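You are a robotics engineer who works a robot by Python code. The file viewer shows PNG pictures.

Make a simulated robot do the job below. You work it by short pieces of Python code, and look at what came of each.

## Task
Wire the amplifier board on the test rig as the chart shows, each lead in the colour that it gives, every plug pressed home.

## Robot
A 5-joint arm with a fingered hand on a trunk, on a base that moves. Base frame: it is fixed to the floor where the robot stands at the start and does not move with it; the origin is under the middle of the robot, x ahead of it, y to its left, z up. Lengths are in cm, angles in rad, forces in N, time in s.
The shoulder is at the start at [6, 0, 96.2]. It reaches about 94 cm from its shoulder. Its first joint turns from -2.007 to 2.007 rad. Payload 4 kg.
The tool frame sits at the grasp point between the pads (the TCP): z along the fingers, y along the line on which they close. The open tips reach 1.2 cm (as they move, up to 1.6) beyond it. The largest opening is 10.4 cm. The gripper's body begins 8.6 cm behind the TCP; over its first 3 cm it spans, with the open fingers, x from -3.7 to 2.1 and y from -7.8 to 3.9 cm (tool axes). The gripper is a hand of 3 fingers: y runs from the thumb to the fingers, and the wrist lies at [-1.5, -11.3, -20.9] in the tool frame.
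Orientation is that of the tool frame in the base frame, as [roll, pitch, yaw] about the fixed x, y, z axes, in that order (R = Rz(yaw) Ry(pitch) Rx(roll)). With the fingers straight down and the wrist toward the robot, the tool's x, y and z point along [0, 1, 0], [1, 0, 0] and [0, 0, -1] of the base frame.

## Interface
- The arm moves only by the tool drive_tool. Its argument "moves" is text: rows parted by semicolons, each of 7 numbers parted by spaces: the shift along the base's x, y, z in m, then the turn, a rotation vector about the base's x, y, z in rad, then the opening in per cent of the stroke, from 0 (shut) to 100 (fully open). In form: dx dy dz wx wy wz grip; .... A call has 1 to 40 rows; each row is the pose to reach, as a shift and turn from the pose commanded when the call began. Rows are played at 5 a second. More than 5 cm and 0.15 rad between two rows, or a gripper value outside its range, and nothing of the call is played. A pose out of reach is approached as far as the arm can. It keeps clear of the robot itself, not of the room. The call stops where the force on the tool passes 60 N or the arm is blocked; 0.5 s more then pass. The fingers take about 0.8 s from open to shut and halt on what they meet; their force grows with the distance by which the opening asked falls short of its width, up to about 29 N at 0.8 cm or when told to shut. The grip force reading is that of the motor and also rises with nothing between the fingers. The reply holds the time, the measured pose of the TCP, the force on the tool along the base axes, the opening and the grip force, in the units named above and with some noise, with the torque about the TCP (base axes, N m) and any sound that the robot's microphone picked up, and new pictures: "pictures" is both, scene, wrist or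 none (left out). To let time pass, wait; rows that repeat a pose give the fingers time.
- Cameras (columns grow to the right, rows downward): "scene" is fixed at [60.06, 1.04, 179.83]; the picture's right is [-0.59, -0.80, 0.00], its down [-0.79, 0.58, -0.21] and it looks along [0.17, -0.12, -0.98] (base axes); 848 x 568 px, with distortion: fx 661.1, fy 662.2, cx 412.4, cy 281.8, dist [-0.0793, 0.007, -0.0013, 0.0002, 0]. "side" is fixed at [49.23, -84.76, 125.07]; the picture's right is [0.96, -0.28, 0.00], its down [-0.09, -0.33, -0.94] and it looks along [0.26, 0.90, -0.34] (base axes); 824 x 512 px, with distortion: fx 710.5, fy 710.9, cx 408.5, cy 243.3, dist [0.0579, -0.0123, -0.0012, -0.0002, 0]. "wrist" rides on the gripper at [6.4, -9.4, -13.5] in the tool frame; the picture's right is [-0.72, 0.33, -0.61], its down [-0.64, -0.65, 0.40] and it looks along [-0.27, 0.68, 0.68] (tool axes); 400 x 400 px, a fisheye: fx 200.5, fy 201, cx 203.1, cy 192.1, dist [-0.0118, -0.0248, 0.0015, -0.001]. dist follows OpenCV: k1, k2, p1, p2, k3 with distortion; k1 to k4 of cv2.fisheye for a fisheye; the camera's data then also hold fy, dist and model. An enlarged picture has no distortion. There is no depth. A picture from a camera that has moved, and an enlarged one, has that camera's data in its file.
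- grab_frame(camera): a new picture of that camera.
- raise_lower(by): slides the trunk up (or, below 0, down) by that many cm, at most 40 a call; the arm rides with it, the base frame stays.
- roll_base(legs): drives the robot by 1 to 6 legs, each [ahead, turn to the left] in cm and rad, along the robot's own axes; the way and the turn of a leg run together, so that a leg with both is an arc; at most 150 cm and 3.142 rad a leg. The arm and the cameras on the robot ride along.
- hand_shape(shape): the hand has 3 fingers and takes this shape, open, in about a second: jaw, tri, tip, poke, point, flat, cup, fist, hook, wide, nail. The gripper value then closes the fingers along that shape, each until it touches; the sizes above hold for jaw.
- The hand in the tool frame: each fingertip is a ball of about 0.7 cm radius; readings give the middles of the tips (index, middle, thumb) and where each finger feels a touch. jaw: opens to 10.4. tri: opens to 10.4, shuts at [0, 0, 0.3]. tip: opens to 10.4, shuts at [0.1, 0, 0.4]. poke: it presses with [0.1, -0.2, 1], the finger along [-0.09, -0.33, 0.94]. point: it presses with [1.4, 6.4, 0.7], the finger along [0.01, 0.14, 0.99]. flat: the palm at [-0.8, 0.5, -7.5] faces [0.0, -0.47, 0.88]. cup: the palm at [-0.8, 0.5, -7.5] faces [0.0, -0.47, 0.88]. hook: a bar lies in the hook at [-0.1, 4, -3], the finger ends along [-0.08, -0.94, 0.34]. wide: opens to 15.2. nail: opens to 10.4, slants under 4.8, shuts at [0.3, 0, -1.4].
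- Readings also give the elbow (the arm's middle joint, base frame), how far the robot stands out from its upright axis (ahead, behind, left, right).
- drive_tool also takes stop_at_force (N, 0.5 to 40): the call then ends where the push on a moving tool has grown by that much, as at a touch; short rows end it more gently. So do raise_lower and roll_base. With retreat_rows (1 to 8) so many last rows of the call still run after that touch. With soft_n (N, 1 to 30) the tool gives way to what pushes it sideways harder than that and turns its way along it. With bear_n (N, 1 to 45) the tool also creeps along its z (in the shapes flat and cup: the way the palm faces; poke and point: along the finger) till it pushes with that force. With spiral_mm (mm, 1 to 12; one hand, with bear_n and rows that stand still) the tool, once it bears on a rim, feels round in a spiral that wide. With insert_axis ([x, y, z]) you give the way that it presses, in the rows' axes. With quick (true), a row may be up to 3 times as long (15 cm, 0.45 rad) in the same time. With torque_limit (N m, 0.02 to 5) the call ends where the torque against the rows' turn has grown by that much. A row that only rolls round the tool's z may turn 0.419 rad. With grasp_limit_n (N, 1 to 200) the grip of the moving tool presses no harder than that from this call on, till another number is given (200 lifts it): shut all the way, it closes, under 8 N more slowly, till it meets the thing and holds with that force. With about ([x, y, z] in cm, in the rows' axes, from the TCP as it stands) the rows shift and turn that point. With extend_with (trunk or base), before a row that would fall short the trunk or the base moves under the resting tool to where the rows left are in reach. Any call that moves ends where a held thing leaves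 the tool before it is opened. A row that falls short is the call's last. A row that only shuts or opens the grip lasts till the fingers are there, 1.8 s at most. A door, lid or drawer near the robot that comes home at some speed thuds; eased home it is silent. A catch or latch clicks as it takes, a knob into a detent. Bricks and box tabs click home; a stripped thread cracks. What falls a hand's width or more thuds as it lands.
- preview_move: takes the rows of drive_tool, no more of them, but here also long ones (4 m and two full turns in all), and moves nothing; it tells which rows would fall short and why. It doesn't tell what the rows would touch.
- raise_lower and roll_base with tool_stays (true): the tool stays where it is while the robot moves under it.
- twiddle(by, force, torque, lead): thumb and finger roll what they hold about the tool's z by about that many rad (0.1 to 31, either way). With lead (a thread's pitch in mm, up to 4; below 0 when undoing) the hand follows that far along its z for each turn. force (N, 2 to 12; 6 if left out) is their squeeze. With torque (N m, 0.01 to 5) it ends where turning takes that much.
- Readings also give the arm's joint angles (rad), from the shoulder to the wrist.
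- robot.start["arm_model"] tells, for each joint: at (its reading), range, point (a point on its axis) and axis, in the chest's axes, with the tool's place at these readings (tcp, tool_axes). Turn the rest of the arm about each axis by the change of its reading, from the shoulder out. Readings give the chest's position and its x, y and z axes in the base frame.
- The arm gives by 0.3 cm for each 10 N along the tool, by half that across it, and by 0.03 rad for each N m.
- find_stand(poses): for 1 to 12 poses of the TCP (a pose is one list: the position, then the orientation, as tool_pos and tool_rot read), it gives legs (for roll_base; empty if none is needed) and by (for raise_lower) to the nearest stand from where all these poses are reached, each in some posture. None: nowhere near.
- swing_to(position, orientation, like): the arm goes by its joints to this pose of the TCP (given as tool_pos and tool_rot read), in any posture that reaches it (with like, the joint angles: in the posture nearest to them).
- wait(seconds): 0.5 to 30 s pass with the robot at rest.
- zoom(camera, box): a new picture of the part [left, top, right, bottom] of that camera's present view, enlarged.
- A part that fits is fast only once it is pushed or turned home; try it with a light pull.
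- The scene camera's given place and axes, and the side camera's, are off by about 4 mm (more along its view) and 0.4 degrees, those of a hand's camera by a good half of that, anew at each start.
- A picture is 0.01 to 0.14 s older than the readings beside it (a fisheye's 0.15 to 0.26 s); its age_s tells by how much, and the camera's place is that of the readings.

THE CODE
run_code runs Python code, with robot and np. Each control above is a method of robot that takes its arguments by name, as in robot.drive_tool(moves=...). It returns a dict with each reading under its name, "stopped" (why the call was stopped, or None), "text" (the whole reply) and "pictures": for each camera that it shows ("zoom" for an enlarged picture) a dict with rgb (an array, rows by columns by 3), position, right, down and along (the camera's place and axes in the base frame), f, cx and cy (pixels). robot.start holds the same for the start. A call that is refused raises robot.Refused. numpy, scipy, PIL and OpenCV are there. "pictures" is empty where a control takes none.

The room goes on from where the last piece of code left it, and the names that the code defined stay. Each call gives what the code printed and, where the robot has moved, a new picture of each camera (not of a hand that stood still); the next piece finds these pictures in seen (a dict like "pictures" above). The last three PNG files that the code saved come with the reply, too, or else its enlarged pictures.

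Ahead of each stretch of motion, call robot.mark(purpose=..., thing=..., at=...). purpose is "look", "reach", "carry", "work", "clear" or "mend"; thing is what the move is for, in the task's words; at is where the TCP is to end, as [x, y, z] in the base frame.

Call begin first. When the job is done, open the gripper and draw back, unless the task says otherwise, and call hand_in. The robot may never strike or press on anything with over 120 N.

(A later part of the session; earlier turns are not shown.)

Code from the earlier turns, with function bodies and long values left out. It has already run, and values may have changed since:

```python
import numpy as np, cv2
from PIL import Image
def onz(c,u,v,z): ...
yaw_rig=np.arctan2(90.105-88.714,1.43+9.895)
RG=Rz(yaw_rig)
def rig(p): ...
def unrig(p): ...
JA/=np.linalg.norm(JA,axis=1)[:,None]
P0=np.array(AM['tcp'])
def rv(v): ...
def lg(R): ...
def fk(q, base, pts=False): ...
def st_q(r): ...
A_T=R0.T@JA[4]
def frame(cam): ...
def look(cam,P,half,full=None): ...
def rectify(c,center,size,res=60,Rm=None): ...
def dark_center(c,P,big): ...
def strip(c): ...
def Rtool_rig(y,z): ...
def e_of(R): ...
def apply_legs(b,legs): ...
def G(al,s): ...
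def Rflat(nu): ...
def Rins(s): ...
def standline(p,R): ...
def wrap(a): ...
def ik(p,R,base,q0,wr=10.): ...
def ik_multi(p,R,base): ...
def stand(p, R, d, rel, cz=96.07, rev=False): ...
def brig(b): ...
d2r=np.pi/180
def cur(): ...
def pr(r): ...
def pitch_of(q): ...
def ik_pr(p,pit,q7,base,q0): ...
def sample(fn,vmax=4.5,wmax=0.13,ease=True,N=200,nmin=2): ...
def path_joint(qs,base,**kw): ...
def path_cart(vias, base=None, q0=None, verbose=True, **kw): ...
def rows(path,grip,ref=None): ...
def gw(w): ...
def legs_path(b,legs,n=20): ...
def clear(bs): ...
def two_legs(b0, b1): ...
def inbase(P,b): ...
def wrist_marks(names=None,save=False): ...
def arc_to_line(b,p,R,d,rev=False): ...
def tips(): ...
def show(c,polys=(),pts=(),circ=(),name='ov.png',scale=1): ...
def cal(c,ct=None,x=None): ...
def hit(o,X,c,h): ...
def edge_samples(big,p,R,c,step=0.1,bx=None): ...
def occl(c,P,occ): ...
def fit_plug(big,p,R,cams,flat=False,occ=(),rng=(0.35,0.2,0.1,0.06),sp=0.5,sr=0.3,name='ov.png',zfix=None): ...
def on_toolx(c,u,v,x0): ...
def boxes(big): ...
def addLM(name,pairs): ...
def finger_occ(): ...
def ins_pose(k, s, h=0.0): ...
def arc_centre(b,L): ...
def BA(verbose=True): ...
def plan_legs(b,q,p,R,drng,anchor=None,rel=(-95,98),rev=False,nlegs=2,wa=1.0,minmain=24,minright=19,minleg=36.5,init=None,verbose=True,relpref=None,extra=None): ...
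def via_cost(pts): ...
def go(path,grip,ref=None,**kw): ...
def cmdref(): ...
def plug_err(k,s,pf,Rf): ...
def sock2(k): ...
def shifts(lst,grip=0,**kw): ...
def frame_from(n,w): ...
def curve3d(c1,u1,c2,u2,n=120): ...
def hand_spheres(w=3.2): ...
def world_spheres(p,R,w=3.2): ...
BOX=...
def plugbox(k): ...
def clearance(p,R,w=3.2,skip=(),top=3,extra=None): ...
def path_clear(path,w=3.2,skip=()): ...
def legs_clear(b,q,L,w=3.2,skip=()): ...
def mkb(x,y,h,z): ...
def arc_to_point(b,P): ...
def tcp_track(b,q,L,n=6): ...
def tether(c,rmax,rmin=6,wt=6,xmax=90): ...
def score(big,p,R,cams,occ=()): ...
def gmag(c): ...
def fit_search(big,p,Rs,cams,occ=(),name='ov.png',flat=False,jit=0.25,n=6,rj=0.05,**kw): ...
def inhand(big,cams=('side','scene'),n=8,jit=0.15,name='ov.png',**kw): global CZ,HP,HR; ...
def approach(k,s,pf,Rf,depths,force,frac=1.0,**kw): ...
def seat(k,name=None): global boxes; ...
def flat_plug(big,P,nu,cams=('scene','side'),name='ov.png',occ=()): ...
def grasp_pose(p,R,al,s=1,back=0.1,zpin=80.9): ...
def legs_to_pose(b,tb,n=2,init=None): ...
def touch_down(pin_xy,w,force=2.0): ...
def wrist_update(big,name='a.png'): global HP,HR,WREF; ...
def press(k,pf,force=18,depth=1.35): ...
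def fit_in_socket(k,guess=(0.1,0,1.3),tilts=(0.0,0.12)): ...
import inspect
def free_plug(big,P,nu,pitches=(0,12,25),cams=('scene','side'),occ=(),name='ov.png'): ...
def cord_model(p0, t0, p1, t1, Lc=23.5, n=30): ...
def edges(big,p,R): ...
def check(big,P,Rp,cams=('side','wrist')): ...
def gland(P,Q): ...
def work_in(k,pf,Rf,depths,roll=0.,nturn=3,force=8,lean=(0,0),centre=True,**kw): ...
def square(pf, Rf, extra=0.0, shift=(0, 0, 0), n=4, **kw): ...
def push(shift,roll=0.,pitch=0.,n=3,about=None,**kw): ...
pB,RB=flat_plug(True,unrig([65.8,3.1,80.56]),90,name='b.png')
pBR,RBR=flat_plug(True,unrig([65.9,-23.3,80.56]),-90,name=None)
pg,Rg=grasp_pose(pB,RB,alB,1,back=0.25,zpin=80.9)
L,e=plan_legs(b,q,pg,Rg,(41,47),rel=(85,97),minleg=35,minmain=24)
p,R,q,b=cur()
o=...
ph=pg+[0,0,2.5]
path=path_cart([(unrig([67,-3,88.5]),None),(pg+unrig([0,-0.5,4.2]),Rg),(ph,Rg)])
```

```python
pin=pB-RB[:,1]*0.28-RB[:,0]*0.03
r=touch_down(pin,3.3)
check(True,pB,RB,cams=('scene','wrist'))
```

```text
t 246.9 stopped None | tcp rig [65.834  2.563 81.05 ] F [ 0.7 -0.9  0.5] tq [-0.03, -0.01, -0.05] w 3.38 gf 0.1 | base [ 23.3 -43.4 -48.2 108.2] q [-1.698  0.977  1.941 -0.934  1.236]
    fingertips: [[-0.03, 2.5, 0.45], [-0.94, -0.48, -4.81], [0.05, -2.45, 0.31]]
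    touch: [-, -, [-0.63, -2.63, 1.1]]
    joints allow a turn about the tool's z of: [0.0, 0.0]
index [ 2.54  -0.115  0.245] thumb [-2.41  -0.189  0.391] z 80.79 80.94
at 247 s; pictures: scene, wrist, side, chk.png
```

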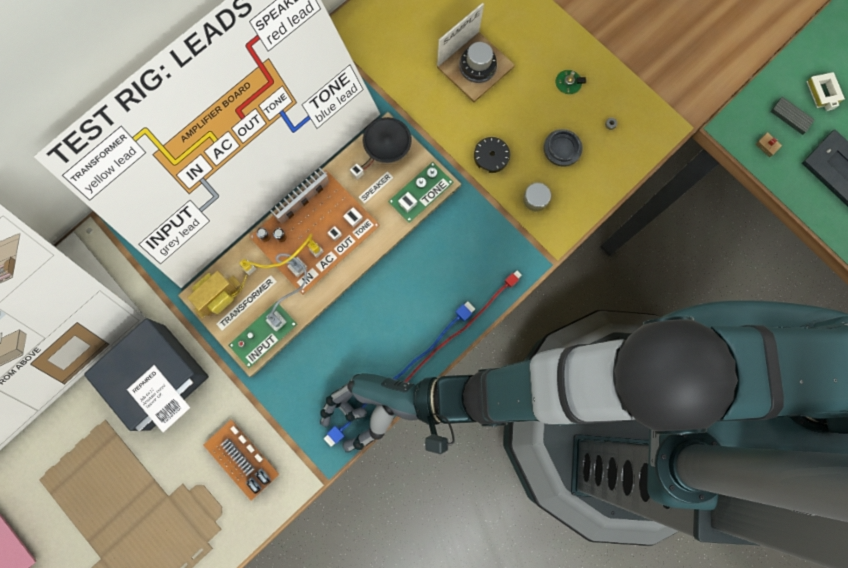

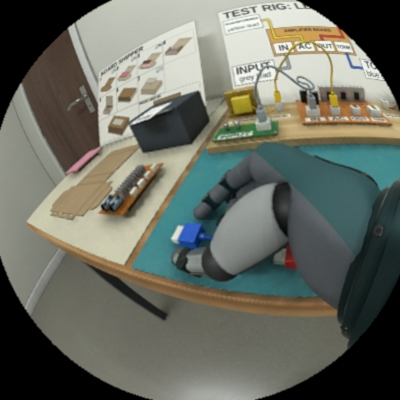

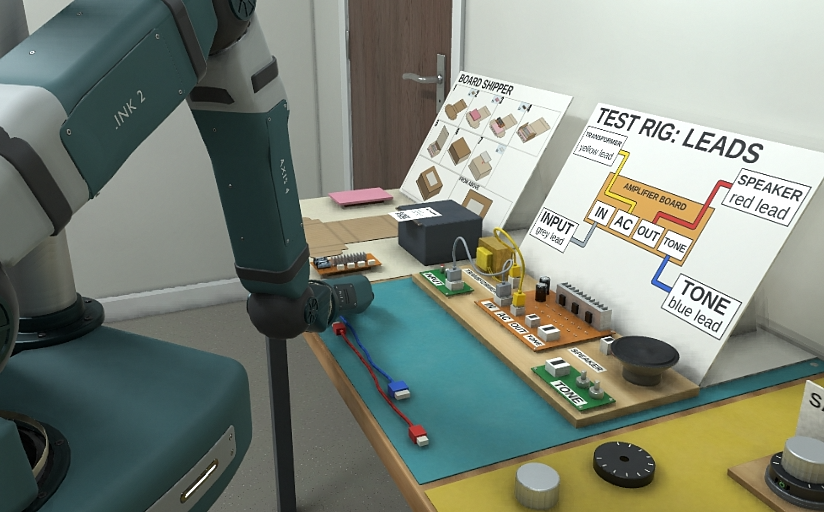

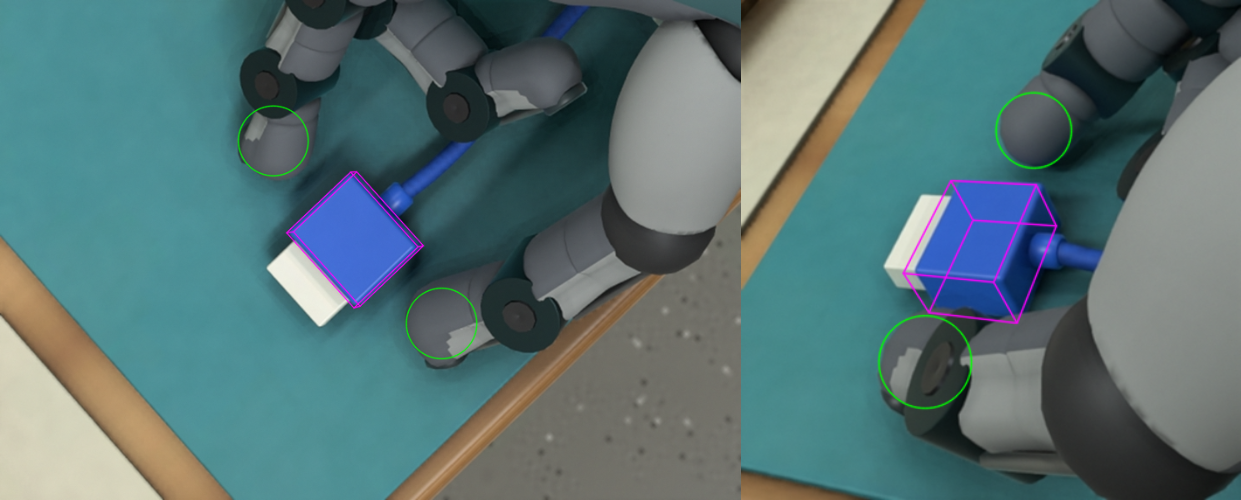

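```python
r=shifts([[0,-0.1,0.0],[0,-0.1,0.0]],grip=0,grasp_limit_n=10)
pc,Rc,q,b=cur()
HP,HR=Rc.T@(pB-pc),Rc.T@RB
pf,Rf=inhand(True,cams=('scene','wrist'))
T=tips();print('index',Rf.T@(T[0]-pf),'thumb',Rf.T@(T[2]-pf))
pt,Rt=ins_pose('TONE',1,0);W,az,el=standline(pt,Rt);print('az',np.degrees(wrap(az-yaw_rig)),rig(W),'alpha',np.degrees(np.arccos(HR[2,1])))
```

```text
t 247.7 stopped None | tcp rig [65.698  2.358 81.02 ] F [-0.1  0.2  2.1] tq [0.04, 0.0, 0.04] w 2.02 gf 0.1 | base [ 23.2 -43.4 -48.2 108.2] q [-1.696  0.977  1.943 -0.937  1.236]
    fingertips: [[0.03, 1.72, 0.47], [-0.94, -0.48, -4.81], [0.13, -1.84, 0.26]]
    touch: [[-0.5, 1.86, 1.1], -, [-0.34, -1.89, 1.08]]
    joints allow a turn about the tool's z of: [0.0, 0.0]
score 9.2 centre [65.839  3.13  80.031] w [ 0.999  0.027 -0.028] n [-0.025  0.998  0.065] u [ 0.03  -0.064  0.998] nu 91.4 {'n': 186, 'inl': 0.94}
hp [-0.469  0.142  1.163] was [-0.061  0.094  0.833] rot (plug axes) [3.7 1.7 1.2]
index [ 1.545 -0.335  0.849] thumb [-2.021 -0.372  0.938]
az -33.95983466848683 [ 75.964  -9.866 102.479] alpha 33.79735084738944
at 248 s; pictures: scene, wrist, side, ov.png
```

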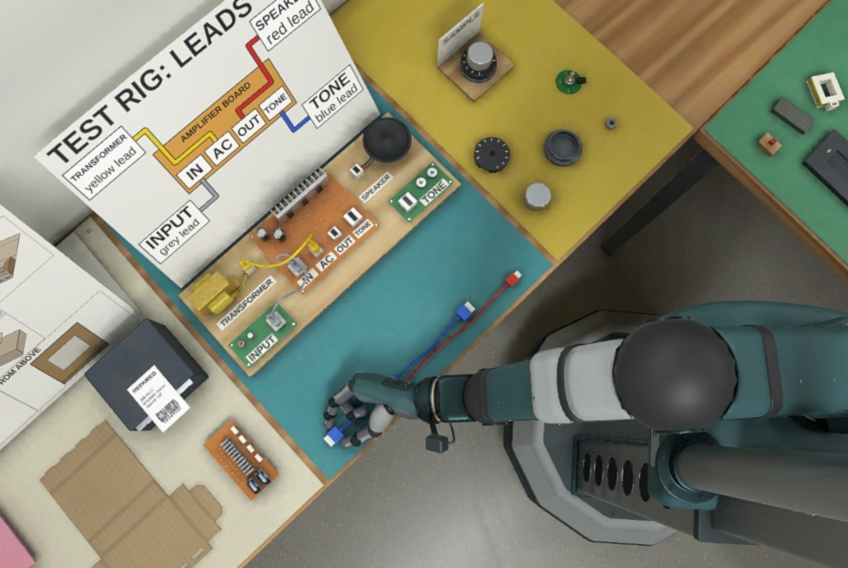

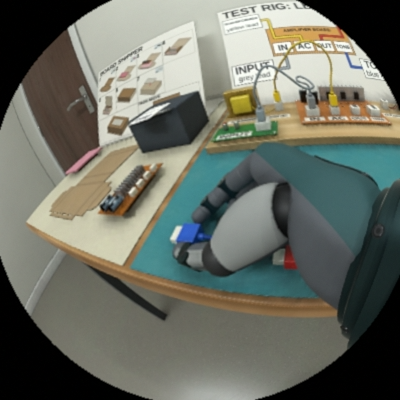

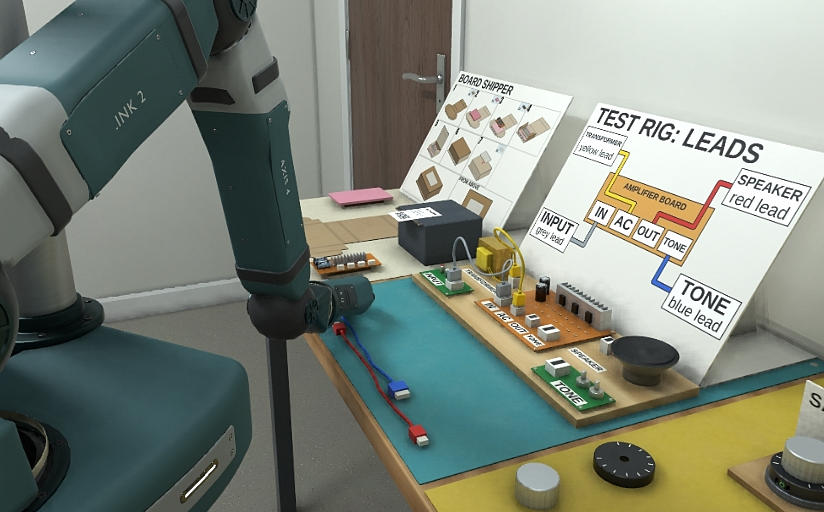

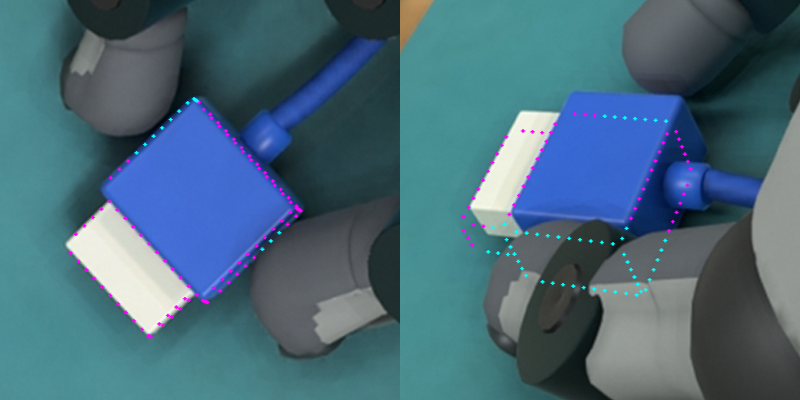

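```python
r=shifts([[0,0,0.08],[0,0,0.08],[0,0,0.08]],grip=0,grasp_limit_n=10)
pc,Rc,q,b=cur()
HP,HR=Rc.T@(pB-pc),Rc.T@RB
pf,Rf=inhand(True,cams=('scene','wrist'))
T=tips();print('index',Rf.T@(T[0]-pf),'thumb',Rf.T@(T[2]-pf))
pt,Rt=ins_pose('TONE',1,0);W,az,el=standline(pt,Rt);print('az',np.degrees(wrap(az-yaw_rig)),rig(W),'alpha',np.degrees(np.arccos(HR[2,1])))
```

```text
t 248.8 stopped None | tcp rig [65.72   2.376 81.04 ] F [ 1.   0.4 -0.1] tq [0.01, -0.03, 0.01] w 1.53 gf 4.3 | base [ 23.3 -43.4 -48.2 108.2] q [-1.696  0.977  1.943 -0.935  1.236]
    mean force: [-0.09, 0.02, 0.51]
    fingertips: [[0.08, 1.42, 0.43], [-0.89, -0.24, -5.5], [0.04, -1.64, 0.38]]
    touch: [[0.05, 0.89, 0.46], -, [-0.05, -1.21, 0.36]]
    joints allow a turn about the tool's z of: [0.0, 0.0]
score 9.5 centre [65.857  3.131 80.188] w [ 0.998  0.056 -0.017] n [-0.055  0.997  0.049] u [ 0.02  -0.048  0.999] nu 93.2 {'n': 160, 'inl': 0.94}
hp [-0.357  0.139  1.081] was [-0.085  0.073  0.828] rot (plug axes) [2.8 1.  2.9]
index [ 1.249 -0.377  0.744] thumb [-1.809 -0.275  0.681]
az -33.255323130865094 [ 75.536 -10.125 102.25 ] alpha 33.10352150840301
at 249 s; pictures: scene, wrist, side, ov.png
```

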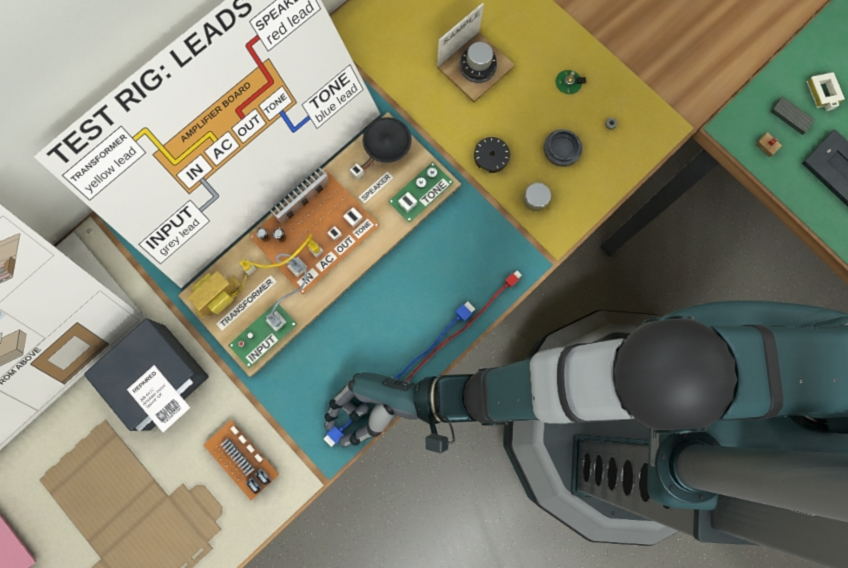

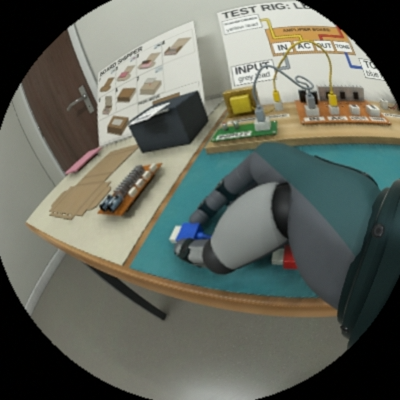

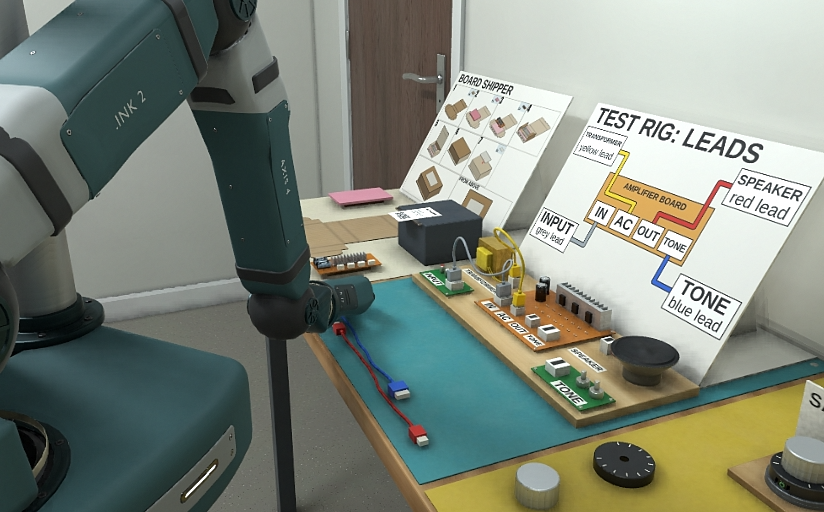

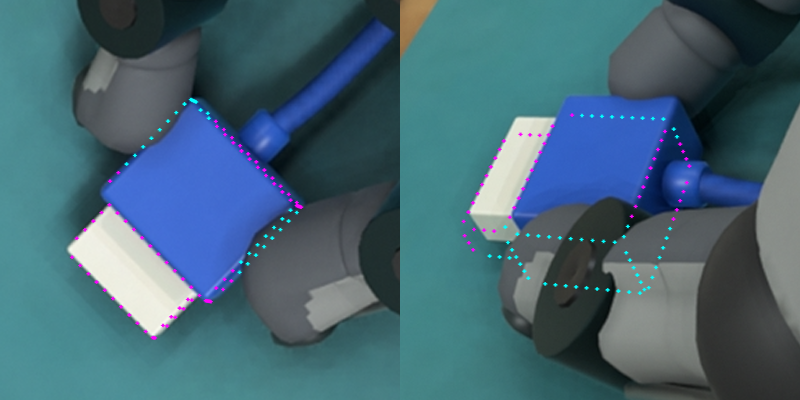

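```python
pc,Rc,q,b=cur()
p0=unrig([65.83,3.09,80.55]);R0=Rflat(92.5*d2r);HP,HR=Rc.T@(p0-pc),Rc.T@R0
pt,Rt=ins_pose('TONE',1,0);W,az,el=standline(pt,Rt);print('az',np.degrees(wrap(az-yaw_rig)),rig(W))
def ring(c,rmin,rmax,xmax=81,wt=3):
    def g(L,P,T):
        d=np.linalg.norm(T-c[:2],axis=1);return list(wt*np.maximum(0,d-rmax))+list(wt*np.maximum(0,rmin-d))+list(wt*np.maximum(0,(T@RG[:2,:2])[:,0]-xmax))
    return g
for P1 in ((70,-1),(72,-2),(74,-3),(71,-3)):
    qc=ik_pr(unrig([*P1,86.5]),pitch_of(q)+0.08,q[4]-0.25,b,q)
    print('==',P1,qc.round(2))
    L2,e2=plan_legs(b,qc,pt,Rt,(50,64),rel=(-95,98),extra=ring(pBR,18,23),minleg=36)
    T=tcp_track(b,qc,L2,4);print('   dist',np.linalg.norm(T[:,:2]-rig(pBR)[:2],axis=1).round(0))
```

```text
az -32.56209745578985 [ 75.97  -11.184 102.869]
== (70, -1) [-1.61  0.77  1.99 -0.7   0.99]
legs [[1.163, -0.141], [-77.192, -1.223]] cost 56.2 end [  25.5   28.1 -126.3  108.2] lat 0.0 d 64.0 rel 94 {'main': 36.4, 'right': 27.2, 'legR': 48.3, 'legL': 47.6}
  tcp [[70.0, -1.0], [72.0, -3.0], [73.0, -5.0], [75.0, -7.0], [76.0, -9.0], [76.0, -9.0], [76.0, -9.0], [77.0, -9.0], [77.0, -9.0]]
   dist [23. 21. 20. 19. 18. 18. 18. 18. 18.]
== (72, -2) [-1.58  0.78  1.97 -0.69  0.99]
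legs [[5.798, -0.117], [-80.935, -1.184]] cost 61.2 end [  25.3   28.3 -122.7  108.2] lat 0.0 d 64.0 rel 90 {'main': 35.0, 'right': 23.5, 'legR': 43.6, 'legL': 47.8}
  tcp [[72.0, -2.0], [74.0, -5.0], [76.0, -7.0], [78.0, -10.0], [80.0, -13.0], [79.0, -12.0], [78.0, -10.0], [78.0, -9.0], [78.0, -8.0]]
   dist [22. 20. 19. 18. 18. 18. 18. 19. 20.]
== (74, -3) [-1.55  0.79  1.94 -0.67  0.99]
legs [[3.983, -0.159], [-79.132, -1.128]] cost 73.1 end [  25.1   28.4 -121.9  108.2] lat 0.0 d 64.1 rel 89 {'main': 36.2, 'right': 24.9, 'legR': 45.5, 'legL': 47.9}
  tcp [[74.0, -3.0], [76.0, -6.0], [78.0, -9.0], [80.0, -12.0], [82.0, -15.0], [81.0, -14.0], [79.0, -12.0], [78.0, -11.0], [78.0, -9.0]]
   dist [22. 20. 19. 18. 18. 17. 17. 18. 19.]
== (71, -3) [-1.58  0.76  2.02 -0.72  0.99]
legs [[12.503, 0.009], [-87.502, -1.322]] cost 90.7 end [  25.2   28.3 -123.4  108.2] lat 0.0 d 64.1 rel 91 {'main': 30.3, 'right': 18.8, 'legR': 36.9, 'legL': 47.8}
  tcp [[71.0, -3.0], [73.0, -5.0], [75.0, -7.0], [77.0, -10.0], [79.0, -12.0], [78.0, -11.0], [77.0, -10.0], [77.0, -9.0], [77.0, -8.0]]
   dist [21. 19. 18. 18. 17. 17. 17. 18. 19.]
at 249 s; pictures: none, as the robot has not moved
```

```python
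robot.mark(purpose="carry",thing="blue plug to the board's TONE socket",at=pt.tolist())
path=path_cart([(pc+unrig([0.5,-0.4,2.0]),pitch_of(q),q[4]),(unrig([71.5,-1.5,86.5]),pitch_of(q)+0.08,q[4]-0.25)])
r=go(path,0,grasp_limit_n=11)
pf,Rf=inhand(True,cams=('scene','side'))
pc,Rc,q,b=cur()
pt,Rt=ins_pose('TONE',1,0);W,az,el=standline(pt,Rt);print('az',np.degrees(wrap(az-yaw_rig)),rig(W),'alpha',np.degrees(np.arccos(HR[2,1])))
for nl in (1,2):
    L2,e2=plan_legs(b,q,pt,Rt,(50,62.5),rel=(-95,98),extra=ring(pBR,18,23),minleg=36,nlegs=nl)
    T=tcp_track(b,q,L2,4);print('   dist',np.linalg.norm(T[:,:2]-rig(pBR)[:2],axis=1).round(0))
```

```text
Traceback (most recent call last):
  File "code157", line 3, in <module>
    r=go(path,0,grasp_limit_n=11)
  File "code39", line 4, in go
    r=pr(robot.drive_tool(moves=rows(path,grip,ref),**kw))
         ~~~~~~~~~~~~~~~~^^^^^^^^^^^^^^^^^^^^^^^^^^^^^^^^
Refused: row 1 steps farther than a row can; nothing moved
at 249 s; pictures: scene, wrist, side
```

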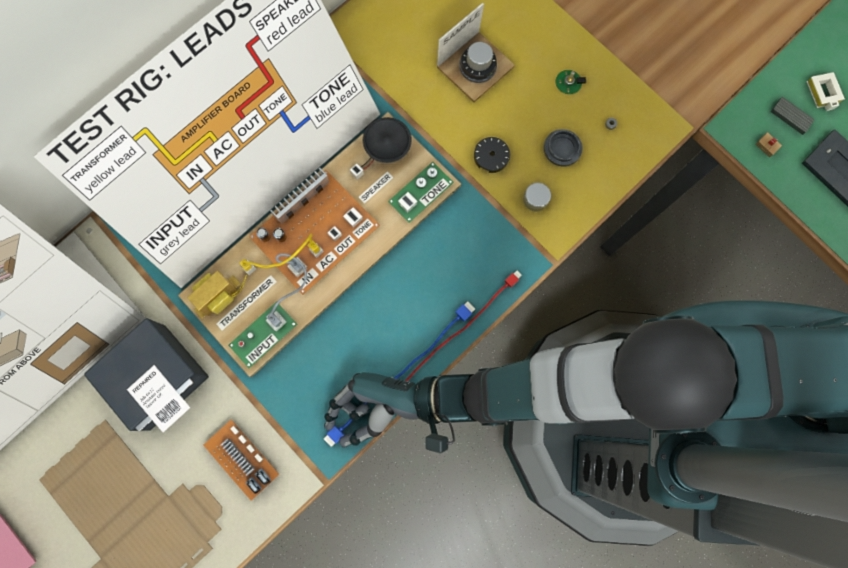

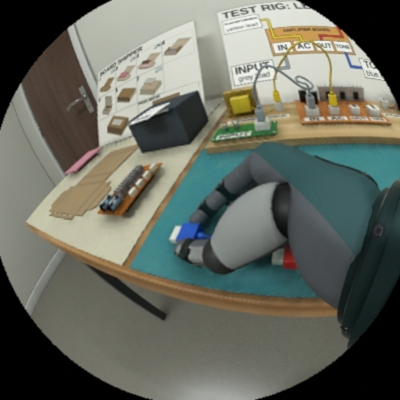

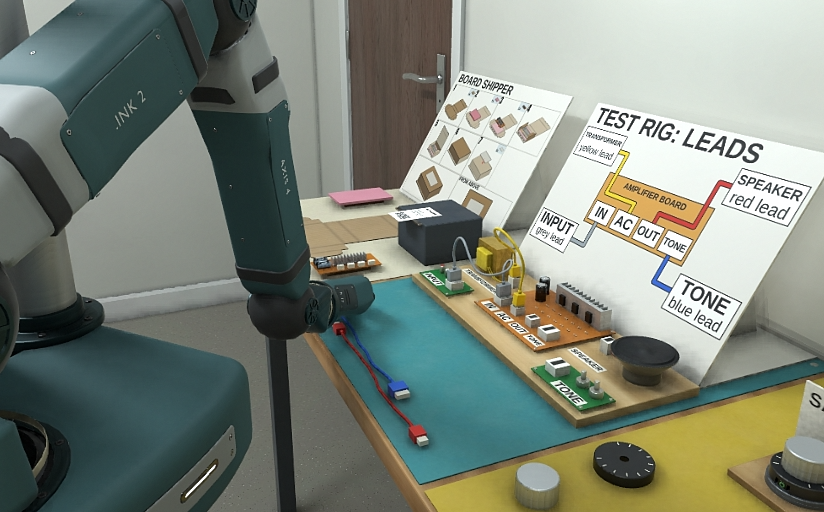

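```python
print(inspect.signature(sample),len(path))
path=path_cart([(pc+unrig([0.5,-0.4,2.0]),pitch_of(q),q[4]),(unrig([71.5,-1.5,86.5]),pitch_of(q)+0.08,q[4]-0.25)],vmax=2.2,wmax=0.08)
print([rig(P).round(1).tolist() for P,Q in path])
r=go(path,0,grasp_limit_n=11)
pf,Rf=inhand(True,cams=('scene','side'))
pc,Rc,q,b=cur()
pt,Rt=ins_pose('TONE',1,0);W,az,el=standline(pt,Rt);print('az',np.degrees(wrap(az-yaw_rig)),rig(W),'alpha',np.degrees(np.arccos(HR[2,1])))
for nl in (1,2):
    L2,e2=plan_legs(b,q,pt,Rt,(50,62.5),rel=(-95,98),extra=ring(pBR,18,23),minleg=36,nlegs=nl)
    T=tcp_track(b,q,L2,4);print('   dist',np.linalg.norm(T[:,:2]-rig(pBR)[:2],axis=1).round(0))
```

```text
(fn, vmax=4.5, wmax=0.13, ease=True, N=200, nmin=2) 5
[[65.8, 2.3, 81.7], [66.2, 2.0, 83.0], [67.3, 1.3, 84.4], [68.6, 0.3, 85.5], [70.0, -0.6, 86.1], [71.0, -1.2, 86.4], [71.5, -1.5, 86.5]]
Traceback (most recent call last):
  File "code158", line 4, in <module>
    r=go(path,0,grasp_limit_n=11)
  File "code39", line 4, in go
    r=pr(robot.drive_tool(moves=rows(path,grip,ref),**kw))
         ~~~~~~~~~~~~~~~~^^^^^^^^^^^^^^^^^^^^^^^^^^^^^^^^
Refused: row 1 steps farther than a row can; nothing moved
at 249 s; pictures: scene, wrist, side
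```

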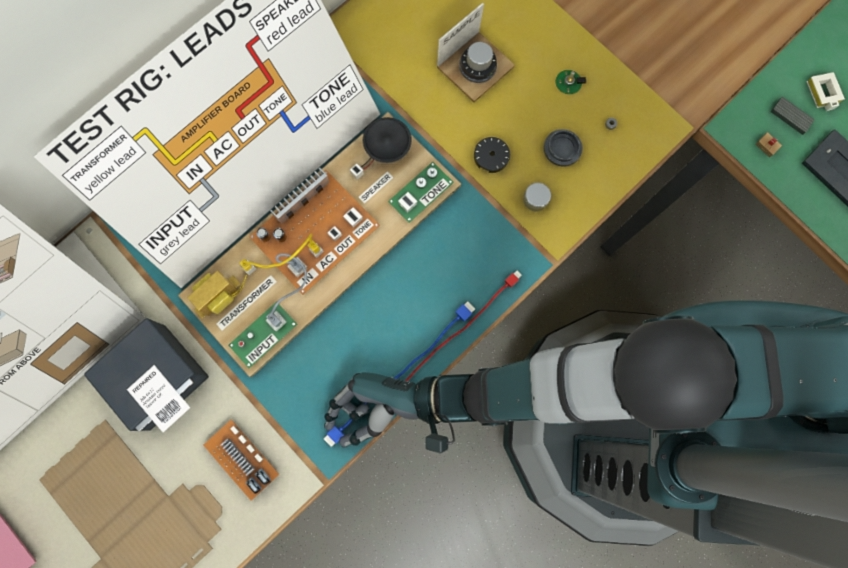

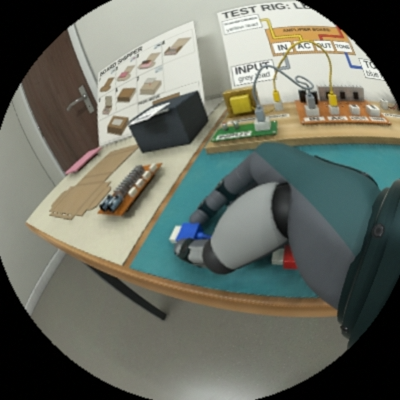

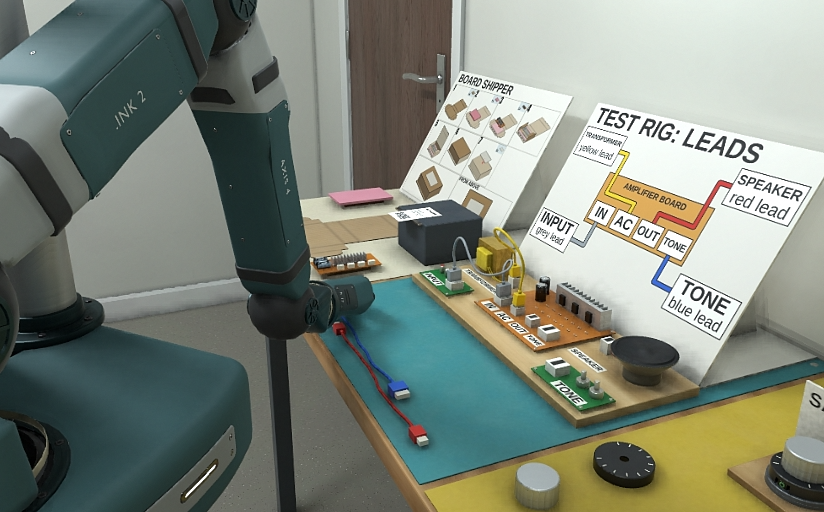

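```python
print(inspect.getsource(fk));print(robot.start['arm_model'].keys() if isinstance(robot.start['arm_model'],dict) else type(robot.start['arm_model']))
print(robot.start['arm_model'])
import types
used=set()
def names(co):
    s=set(co.co_names)
    for c_ in co.co_consts:
        if isinstance(c_,types.CodeType): s|=names(c_)
    return s
for k_,v_ in list(globals().items()):
    if isinstance(v_,types.FunctionType) and v_.__globals__ is globals(): used|=names(v_.__code__)
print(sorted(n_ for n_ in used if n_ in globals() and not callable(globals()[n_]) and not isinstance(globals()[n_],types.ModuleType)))
```

```text
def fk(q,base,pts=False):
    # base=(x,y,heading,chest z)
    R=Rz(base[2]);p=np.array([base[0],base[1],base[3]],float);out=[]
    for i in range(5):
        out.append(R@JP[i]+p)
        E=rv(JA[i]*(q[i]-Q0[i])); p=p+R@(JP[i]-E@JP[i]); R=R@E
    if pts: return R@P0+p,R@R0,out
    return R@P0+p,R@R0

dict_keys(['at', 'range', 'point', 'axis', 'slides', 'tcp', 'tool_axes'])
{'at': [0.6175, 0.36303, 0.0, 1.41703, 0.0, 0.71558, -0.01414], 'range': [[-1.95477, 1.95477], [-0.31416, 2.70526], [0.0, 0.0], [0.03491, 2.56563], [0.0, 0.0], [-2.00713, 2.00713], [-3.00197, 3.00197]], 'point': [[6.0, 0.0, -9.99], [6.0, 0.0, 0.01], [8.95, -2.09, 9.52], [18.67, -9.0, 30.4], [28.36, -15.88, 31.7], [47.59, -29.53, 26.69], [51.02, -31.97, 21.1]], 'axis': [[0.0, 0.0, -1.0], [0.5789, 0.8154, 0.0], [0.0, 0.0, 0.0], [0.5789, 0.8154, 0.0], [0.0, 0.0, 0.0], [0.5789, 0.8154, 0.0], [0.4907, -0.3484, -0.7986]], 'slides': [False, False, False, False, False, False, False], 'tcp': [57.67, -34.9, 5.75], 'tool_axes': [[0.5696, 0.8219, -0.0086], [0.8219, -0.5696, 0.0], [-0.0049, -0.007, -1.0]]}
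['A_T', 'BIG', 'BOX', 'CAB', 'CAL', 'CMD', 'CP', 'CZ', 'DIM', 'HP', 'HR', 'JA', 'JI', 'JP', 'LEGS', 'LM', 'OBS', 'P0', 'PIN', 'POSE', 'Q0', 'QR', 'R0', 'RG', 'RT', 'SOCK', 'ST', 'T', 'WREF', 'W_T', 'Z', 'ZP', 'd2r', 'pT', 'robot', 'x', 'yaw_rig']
at 249 s; pictures: none, as the robot has not moved
```

```python
U_,S_,V_=np.linalg.svd(np.array(robot.start['arm_model']['tool_axes']).T);R0=U_@V_
pc,Rc,q,b=cur();Pm,Rm=fk(q,b);print(Pm-pc,np.degrees(lg(Rm@Rc.T)),A_T,R0.T@JA[4],P0)
```

```text
[0.156 0.064 0.076] [ 0.006  0.042 -0.004] [-0.     0.602  0.799] [-0.     0.602  0.799] [ 57.67 -34.9    5.75]
at 249 s; pictures: none, as the robot has not moved
```

```python
path=path_cart([(pc+unrig([0.5,-0.4,2.0]),pitch_of(q),q[4]),(unrig([71.5,-1.5,86.5]),pitch_of(q)+0.08,q[4]-0.25)],vmax=3.0,wmax=0.1)
r=go(path,0,grasp_limit_n=11)
pf,Rf=inhand(True,cams=('scene','side'))
pc,Rc,q,b=cur()
pt,Rt=ins_pose('TONE',1,0);W,az,el=standline(pt,Rt);print('az',np.degrees(wrap(az-yaw_rig)),rig(W),'alpha',np.degrees(np.arccos(HR[2,1])))
for nl in (1,2):
    L2,e2=plan_legs(b,q,pt,Rt,(50,62.5),rel=(-95,98),extra=ring(pBR,18,23),minleg=36,nlegs=nl)
    T=tcp_track(b,q,L2,4);print('   dist',np.linalg.norm(T[:,:2]-rig(pBR)[:2],axis=1).round(0))
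```

```text
t 250.6 stopped None | tcp rig [71.528 -1.521 86.62 ] F [ 0.2  0.1 -0.1] tq [0.03, 0.01, 0.01] w 1.76 gf 5.1 | base [ 23.3 -43.4 -48.2 108.2] q [-1.59   0.782  1.963 -0.682  0.984]
    fingertips: [[0.12, 1.54, 0.44], [-0.78, -0.24, -5.63], [0.16, -1.6, 0.15]]
    touch: [[0.16, 0.94, 0.45], -, [0.13, -1.06, 0.35]]
    joints allow a turn about the tool's z of: [0.0, 0.0]
score 8.12 centre [71.613 -0.992 86.053] w [0.992 0.072 0.103] n [-0.05   0.978 -0.202] u [-0.116  0.195  0.974] nu 92.9 {'n': 130, 'inl': 0.95}
hp [-0.069  0.034  0.777] was [-0.064  0.112  0.863] rot (plug axes) [ 0.8 -0.4  0.6]
az -33.279125796574846 [ 75.925 -10.871 102.528] alpha 31.123070993147227
legs [[-80.518, -1.49]] cost 1648.7 end [  24.3   29.9 -133.5  108.2] lat 0.16 d 66.5 rel 100 {'main': 37.6, 'right': 28.1, 'legR': 49.4, 'legL': 47.9}
  tcp [[72.0, -1.0], [73.0, -3.0], [73.0, -5.0], [74.0, -7.0], [74.0, -8.0], [73.0, -10.0], [72.0, -12.0], [71.0, -14.0], [70.0, -15.0]]
   dist [23. 20. 17. 13.  9.]
legs [[4.987, -0.141], [-80.434, -1.199]] cost 60.2 end [  27.1   28.3 -124.9  108.2] lat 0.0 d 62.5 rel 92 {'main': 34.8, 'right': 24.2, 'legR': 44.5, 'legL': 46.1}
  tcp [[72.0, -1.0], [74.0, -4.0], [76.0, -7.0], [78.0, -10.0], [80.0, -13.0], [79.0, -12.0], [79.0, -11.0], [79.0, -10.0], [79.0, -9.0]]
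   dist [23. 21. 19. 18. 18. 18. 18. 18. 19.]
at 251 s; pictures: scene, wrist, side, ov.png
```

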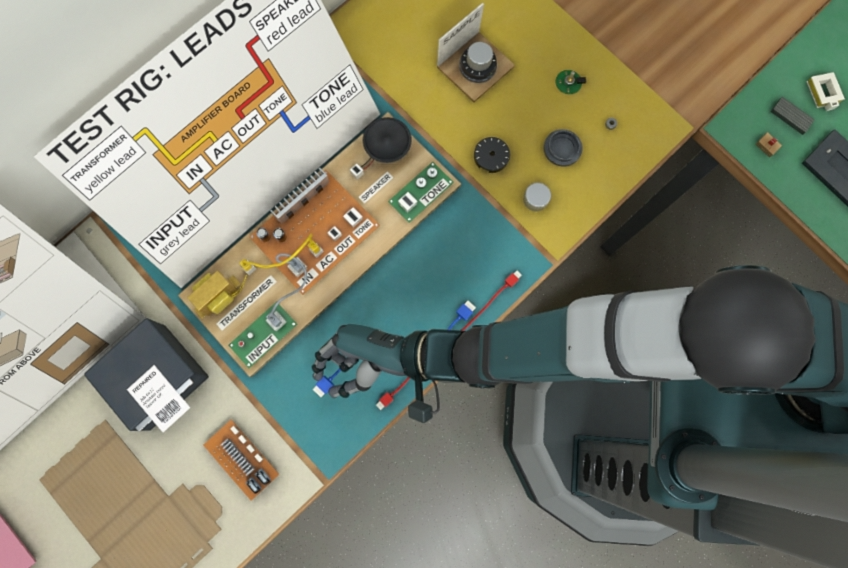

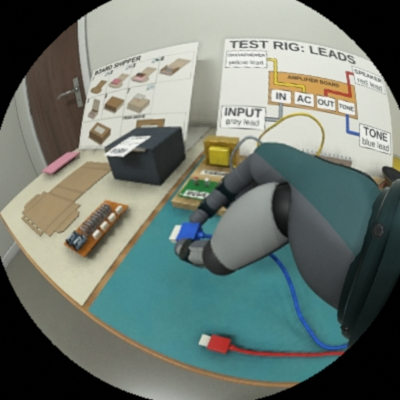

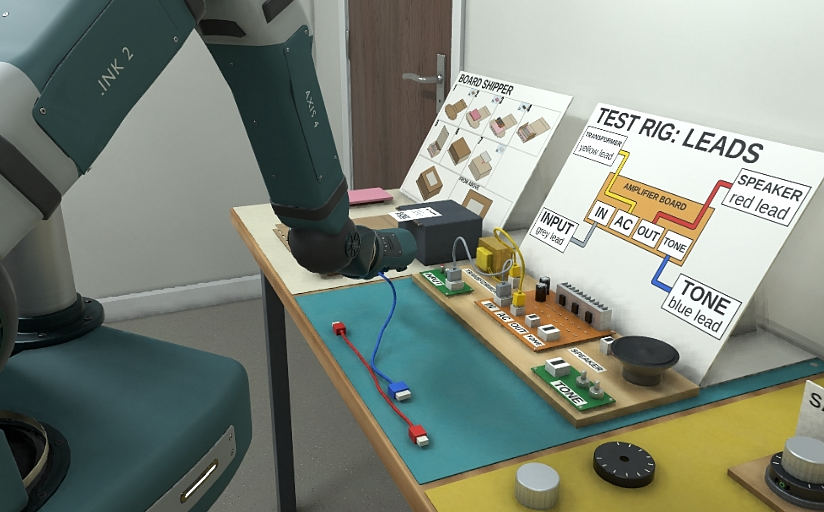

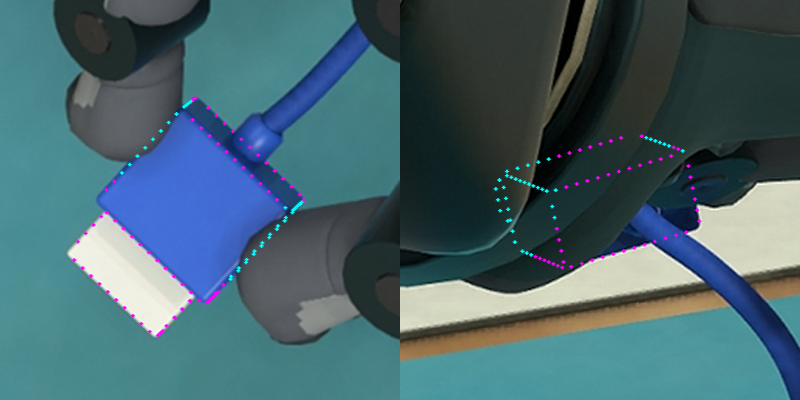

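```python
def both(*gs): return lambda L,P,T:sum((list(g(L,P,T)) for g in gs),[])
back_only=lambda L,P,T:list(3*np.maximum(0,L[:,0]+3))
L2,e2=plan_legs(b,q,pt,Rt,(50,63.5),rel=(-95,98),extra=both(ring(pBR,16.5,23,xmax=82),back_only),minleg=36,nlegs=2)
T=tcp_track(b,q,L2,4);print('   dist',np.linalg.norm(T[:,:2]-rig(pBR)[:2],axis=1).round(0),legs_clear(b,q,L2,2.0,skip=('redL',)))
```

```text
legs [[-3.535, -0.384], [-69.581, -0.98]] cost 50.3 end [  31.1   25.7 -126.3  108.2] lat 0.0 d 57.9 rel 93 {'main': 30.8, 'right': 28.1, 'legR': 49.4, 'legL': 44.2}
  tcp [[72.0, -1.0], [75.0, -6.0], [78.0, -10.0], [80.0, -15.0], [82.0, -20.0], [81.0, -18.0], [81.0, -16.0], [81.0, -15.0], [82.0, -13.0]]
   dist [23. 20. 18. 17. 16. 16. 17. 18. 19.] ((2.6, 'cord grey', 20), 16)
at 251 s; pictures: none, as the robot has not moved
```

```python
L2,e2=plan_legs(b,q,pt,Rt,(60,63.5),rel=(-95,98),extra=both(ring(pBR,15.5,23,xmax=80.5),back_only),minleg=36,nlegs=2)
T=tcp_track(b,q,L2,4);print('   dist',np.linalg.norm(T[:,:2]-rig(pBR)[:2],axis=1).round(0),legs_clear(b,q,L2,2.0,skip=('redL',)))
assert clear(legs_path(b,L2))['main']>26 and T[:,0].max()<82
r=pr(robot.roll_base(legs=L2))
pf,Rf=inhand(True,cams=('scene','side'))
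```

```text
legs [[-17.843, -0.475], [-59.795, -0.915]] cost 47.0 end [  26.5   28.7 -127.8  108.2] lat 0.0 d 63.5 rel 95 {'main': 35.4, 'right': 28.1, 'legR': 49.4, 'legL': 46.5}
  tcp [[72.0, -1.0], [73.0, -4.0], [75.0, -7.0], [76.0, -10.0], [77.0, -13.0], [77.0, -12.0], [77.0, -12.0], [77.0, -12.0], [77.0, -11.0]]
   dist [23. 21. 19. 17. 15. 15. 16. 16. 16.] ((5.0, 'wood', 0), 8)
t 255.2 stopped None | tcp rig [ 76.648 -10.613  86.55 ] F [ 0.1 -0.6 -0.1] tq [-0.04, 0.01, -0.01] w 1.55 gf 5.0 | base [  26.1   28.8 -127.   108. ] q [-1.59   0.784  1.96  -0.681  0.986]
    fingertips: [[-0.01, 1.56, 0.38], [-0.78, -0.24, -5.63], [0.08, -1.6, 0.27]]
    touch: [[0.02, 0.97, 0.37], -, [0.19, -1.01, 0.39]]
    cut short: leg 2
score 7.88 centre [ 77.238 -10.493  85.991] w [ 0.242 -0.969  0.047] n [ 0.95   0.227 -0.217] u [0.199 0.097 0.975] nu 13.4 {'n': 147, 'inl': 0.98}
hp [-0.006 -0.053  0.82 ] was [-0.069  0.034  0.777] rot (plug axes) [-0.9  3.3 -0.4]
at 255 s; pictures: scene, wrist, side, ov.png
```

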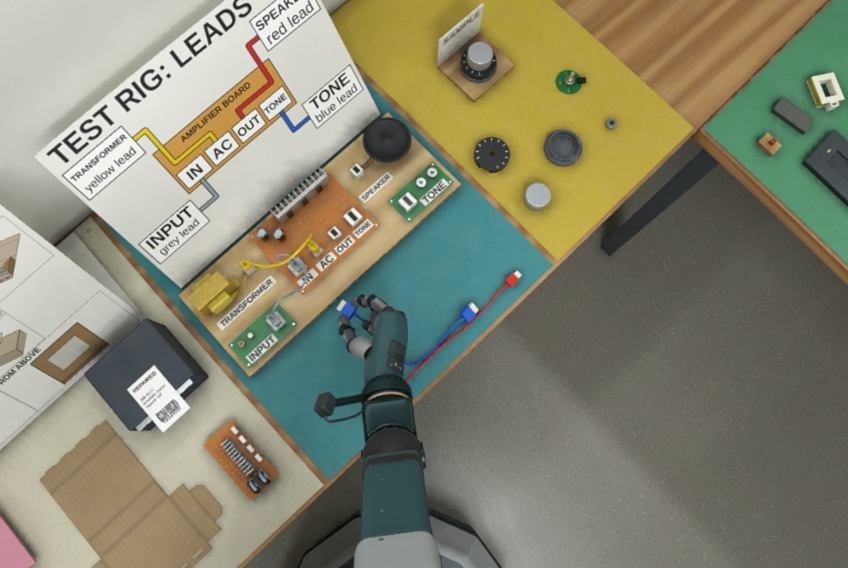

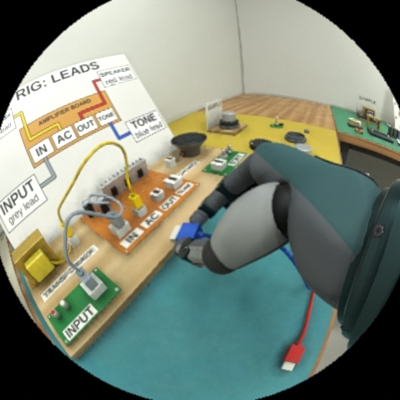

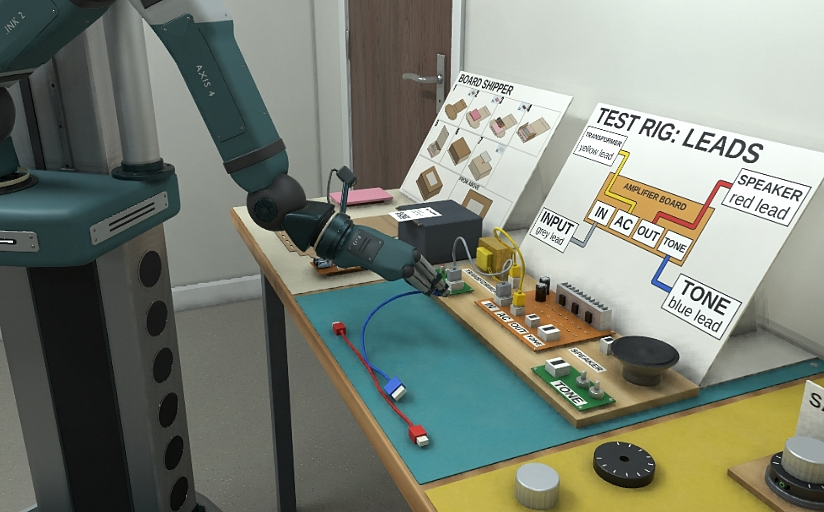

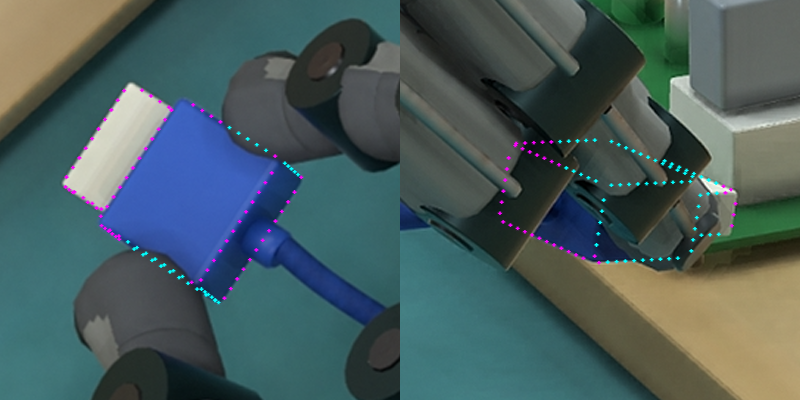

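```python
c=frame('scene');Pq=onz(c,469,313,80.8)
cs=[cal(look(k_,Pq,h_)) for k_,h_ in (('scene',60),('side',58))]
Rs=[Rflat(-90*d2r)@rv(np.array([0,t*d2r,0])) for t in (20,35,50,-35)]
pq,Rq=fit_search(True,Pq,Rs,cs,n=4,jit=0.15,name='ov.png');print('pitch',np.degrees(np.arcsin(-Rq[2,1])),'roll',np.degrees(np.arcsin(Rq[2,0])))
Image.fromarray(look('side',unrig([69,-16,83]),90)['rgb']).save('z1.png')
```

```text
score 10.34 centre [ 65.563 -23.573  80.972] w [-0.879 -0.041 -0.474] n [ 0.049 -0.999 -0.004] u [-0.474 -0.027  0.88 ] nu -87.2 {'n': 338, 'inl': 0.98}
pitch 0.23260429855078005 roll -28.322144922503433
at 256 s; pictures: ov.png, z1.png
```

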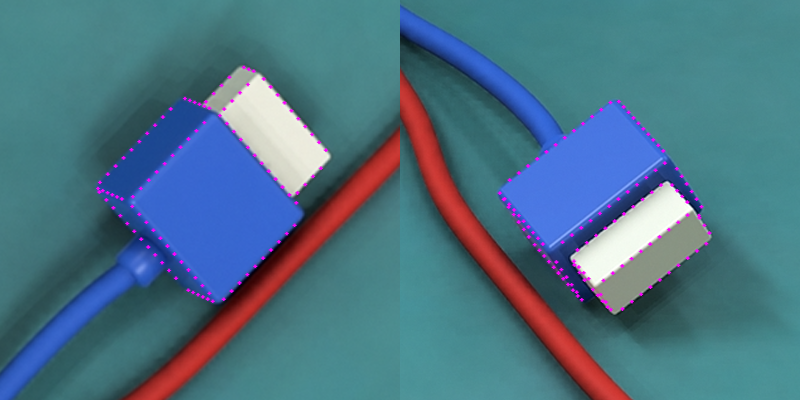

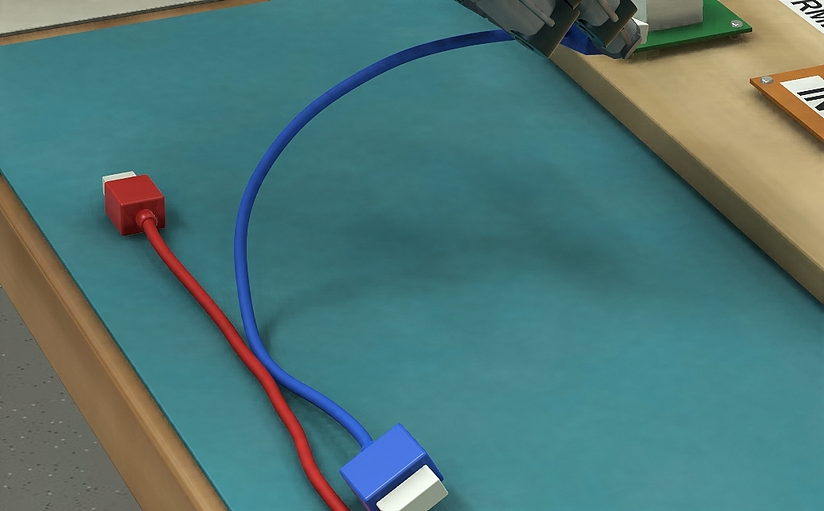

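```python
zs=cal(look('side',unrig([90,-9,88]),75));zc=cal(look('scene',unrig([90,-9,88]),75))
Image.fromarray(zs['rgb']).save('z1.png');Image.fromarray(zc['rgb']).save('z2.png')
pc,Rc,q,b=cur()
pt,Rt=ins_pose('TONE',1,1.4);o=ik_multi(pt,Rt,b);print(o[0],o[1],np.degrees(rig(o[2])))
```

```text
[-1.64   1.11   1.016  0.169 -0.775] 0.0017241604001364723 [-1.556  1.012 -1.961]
at 256 s; pictures: z1.png, z2.png
```

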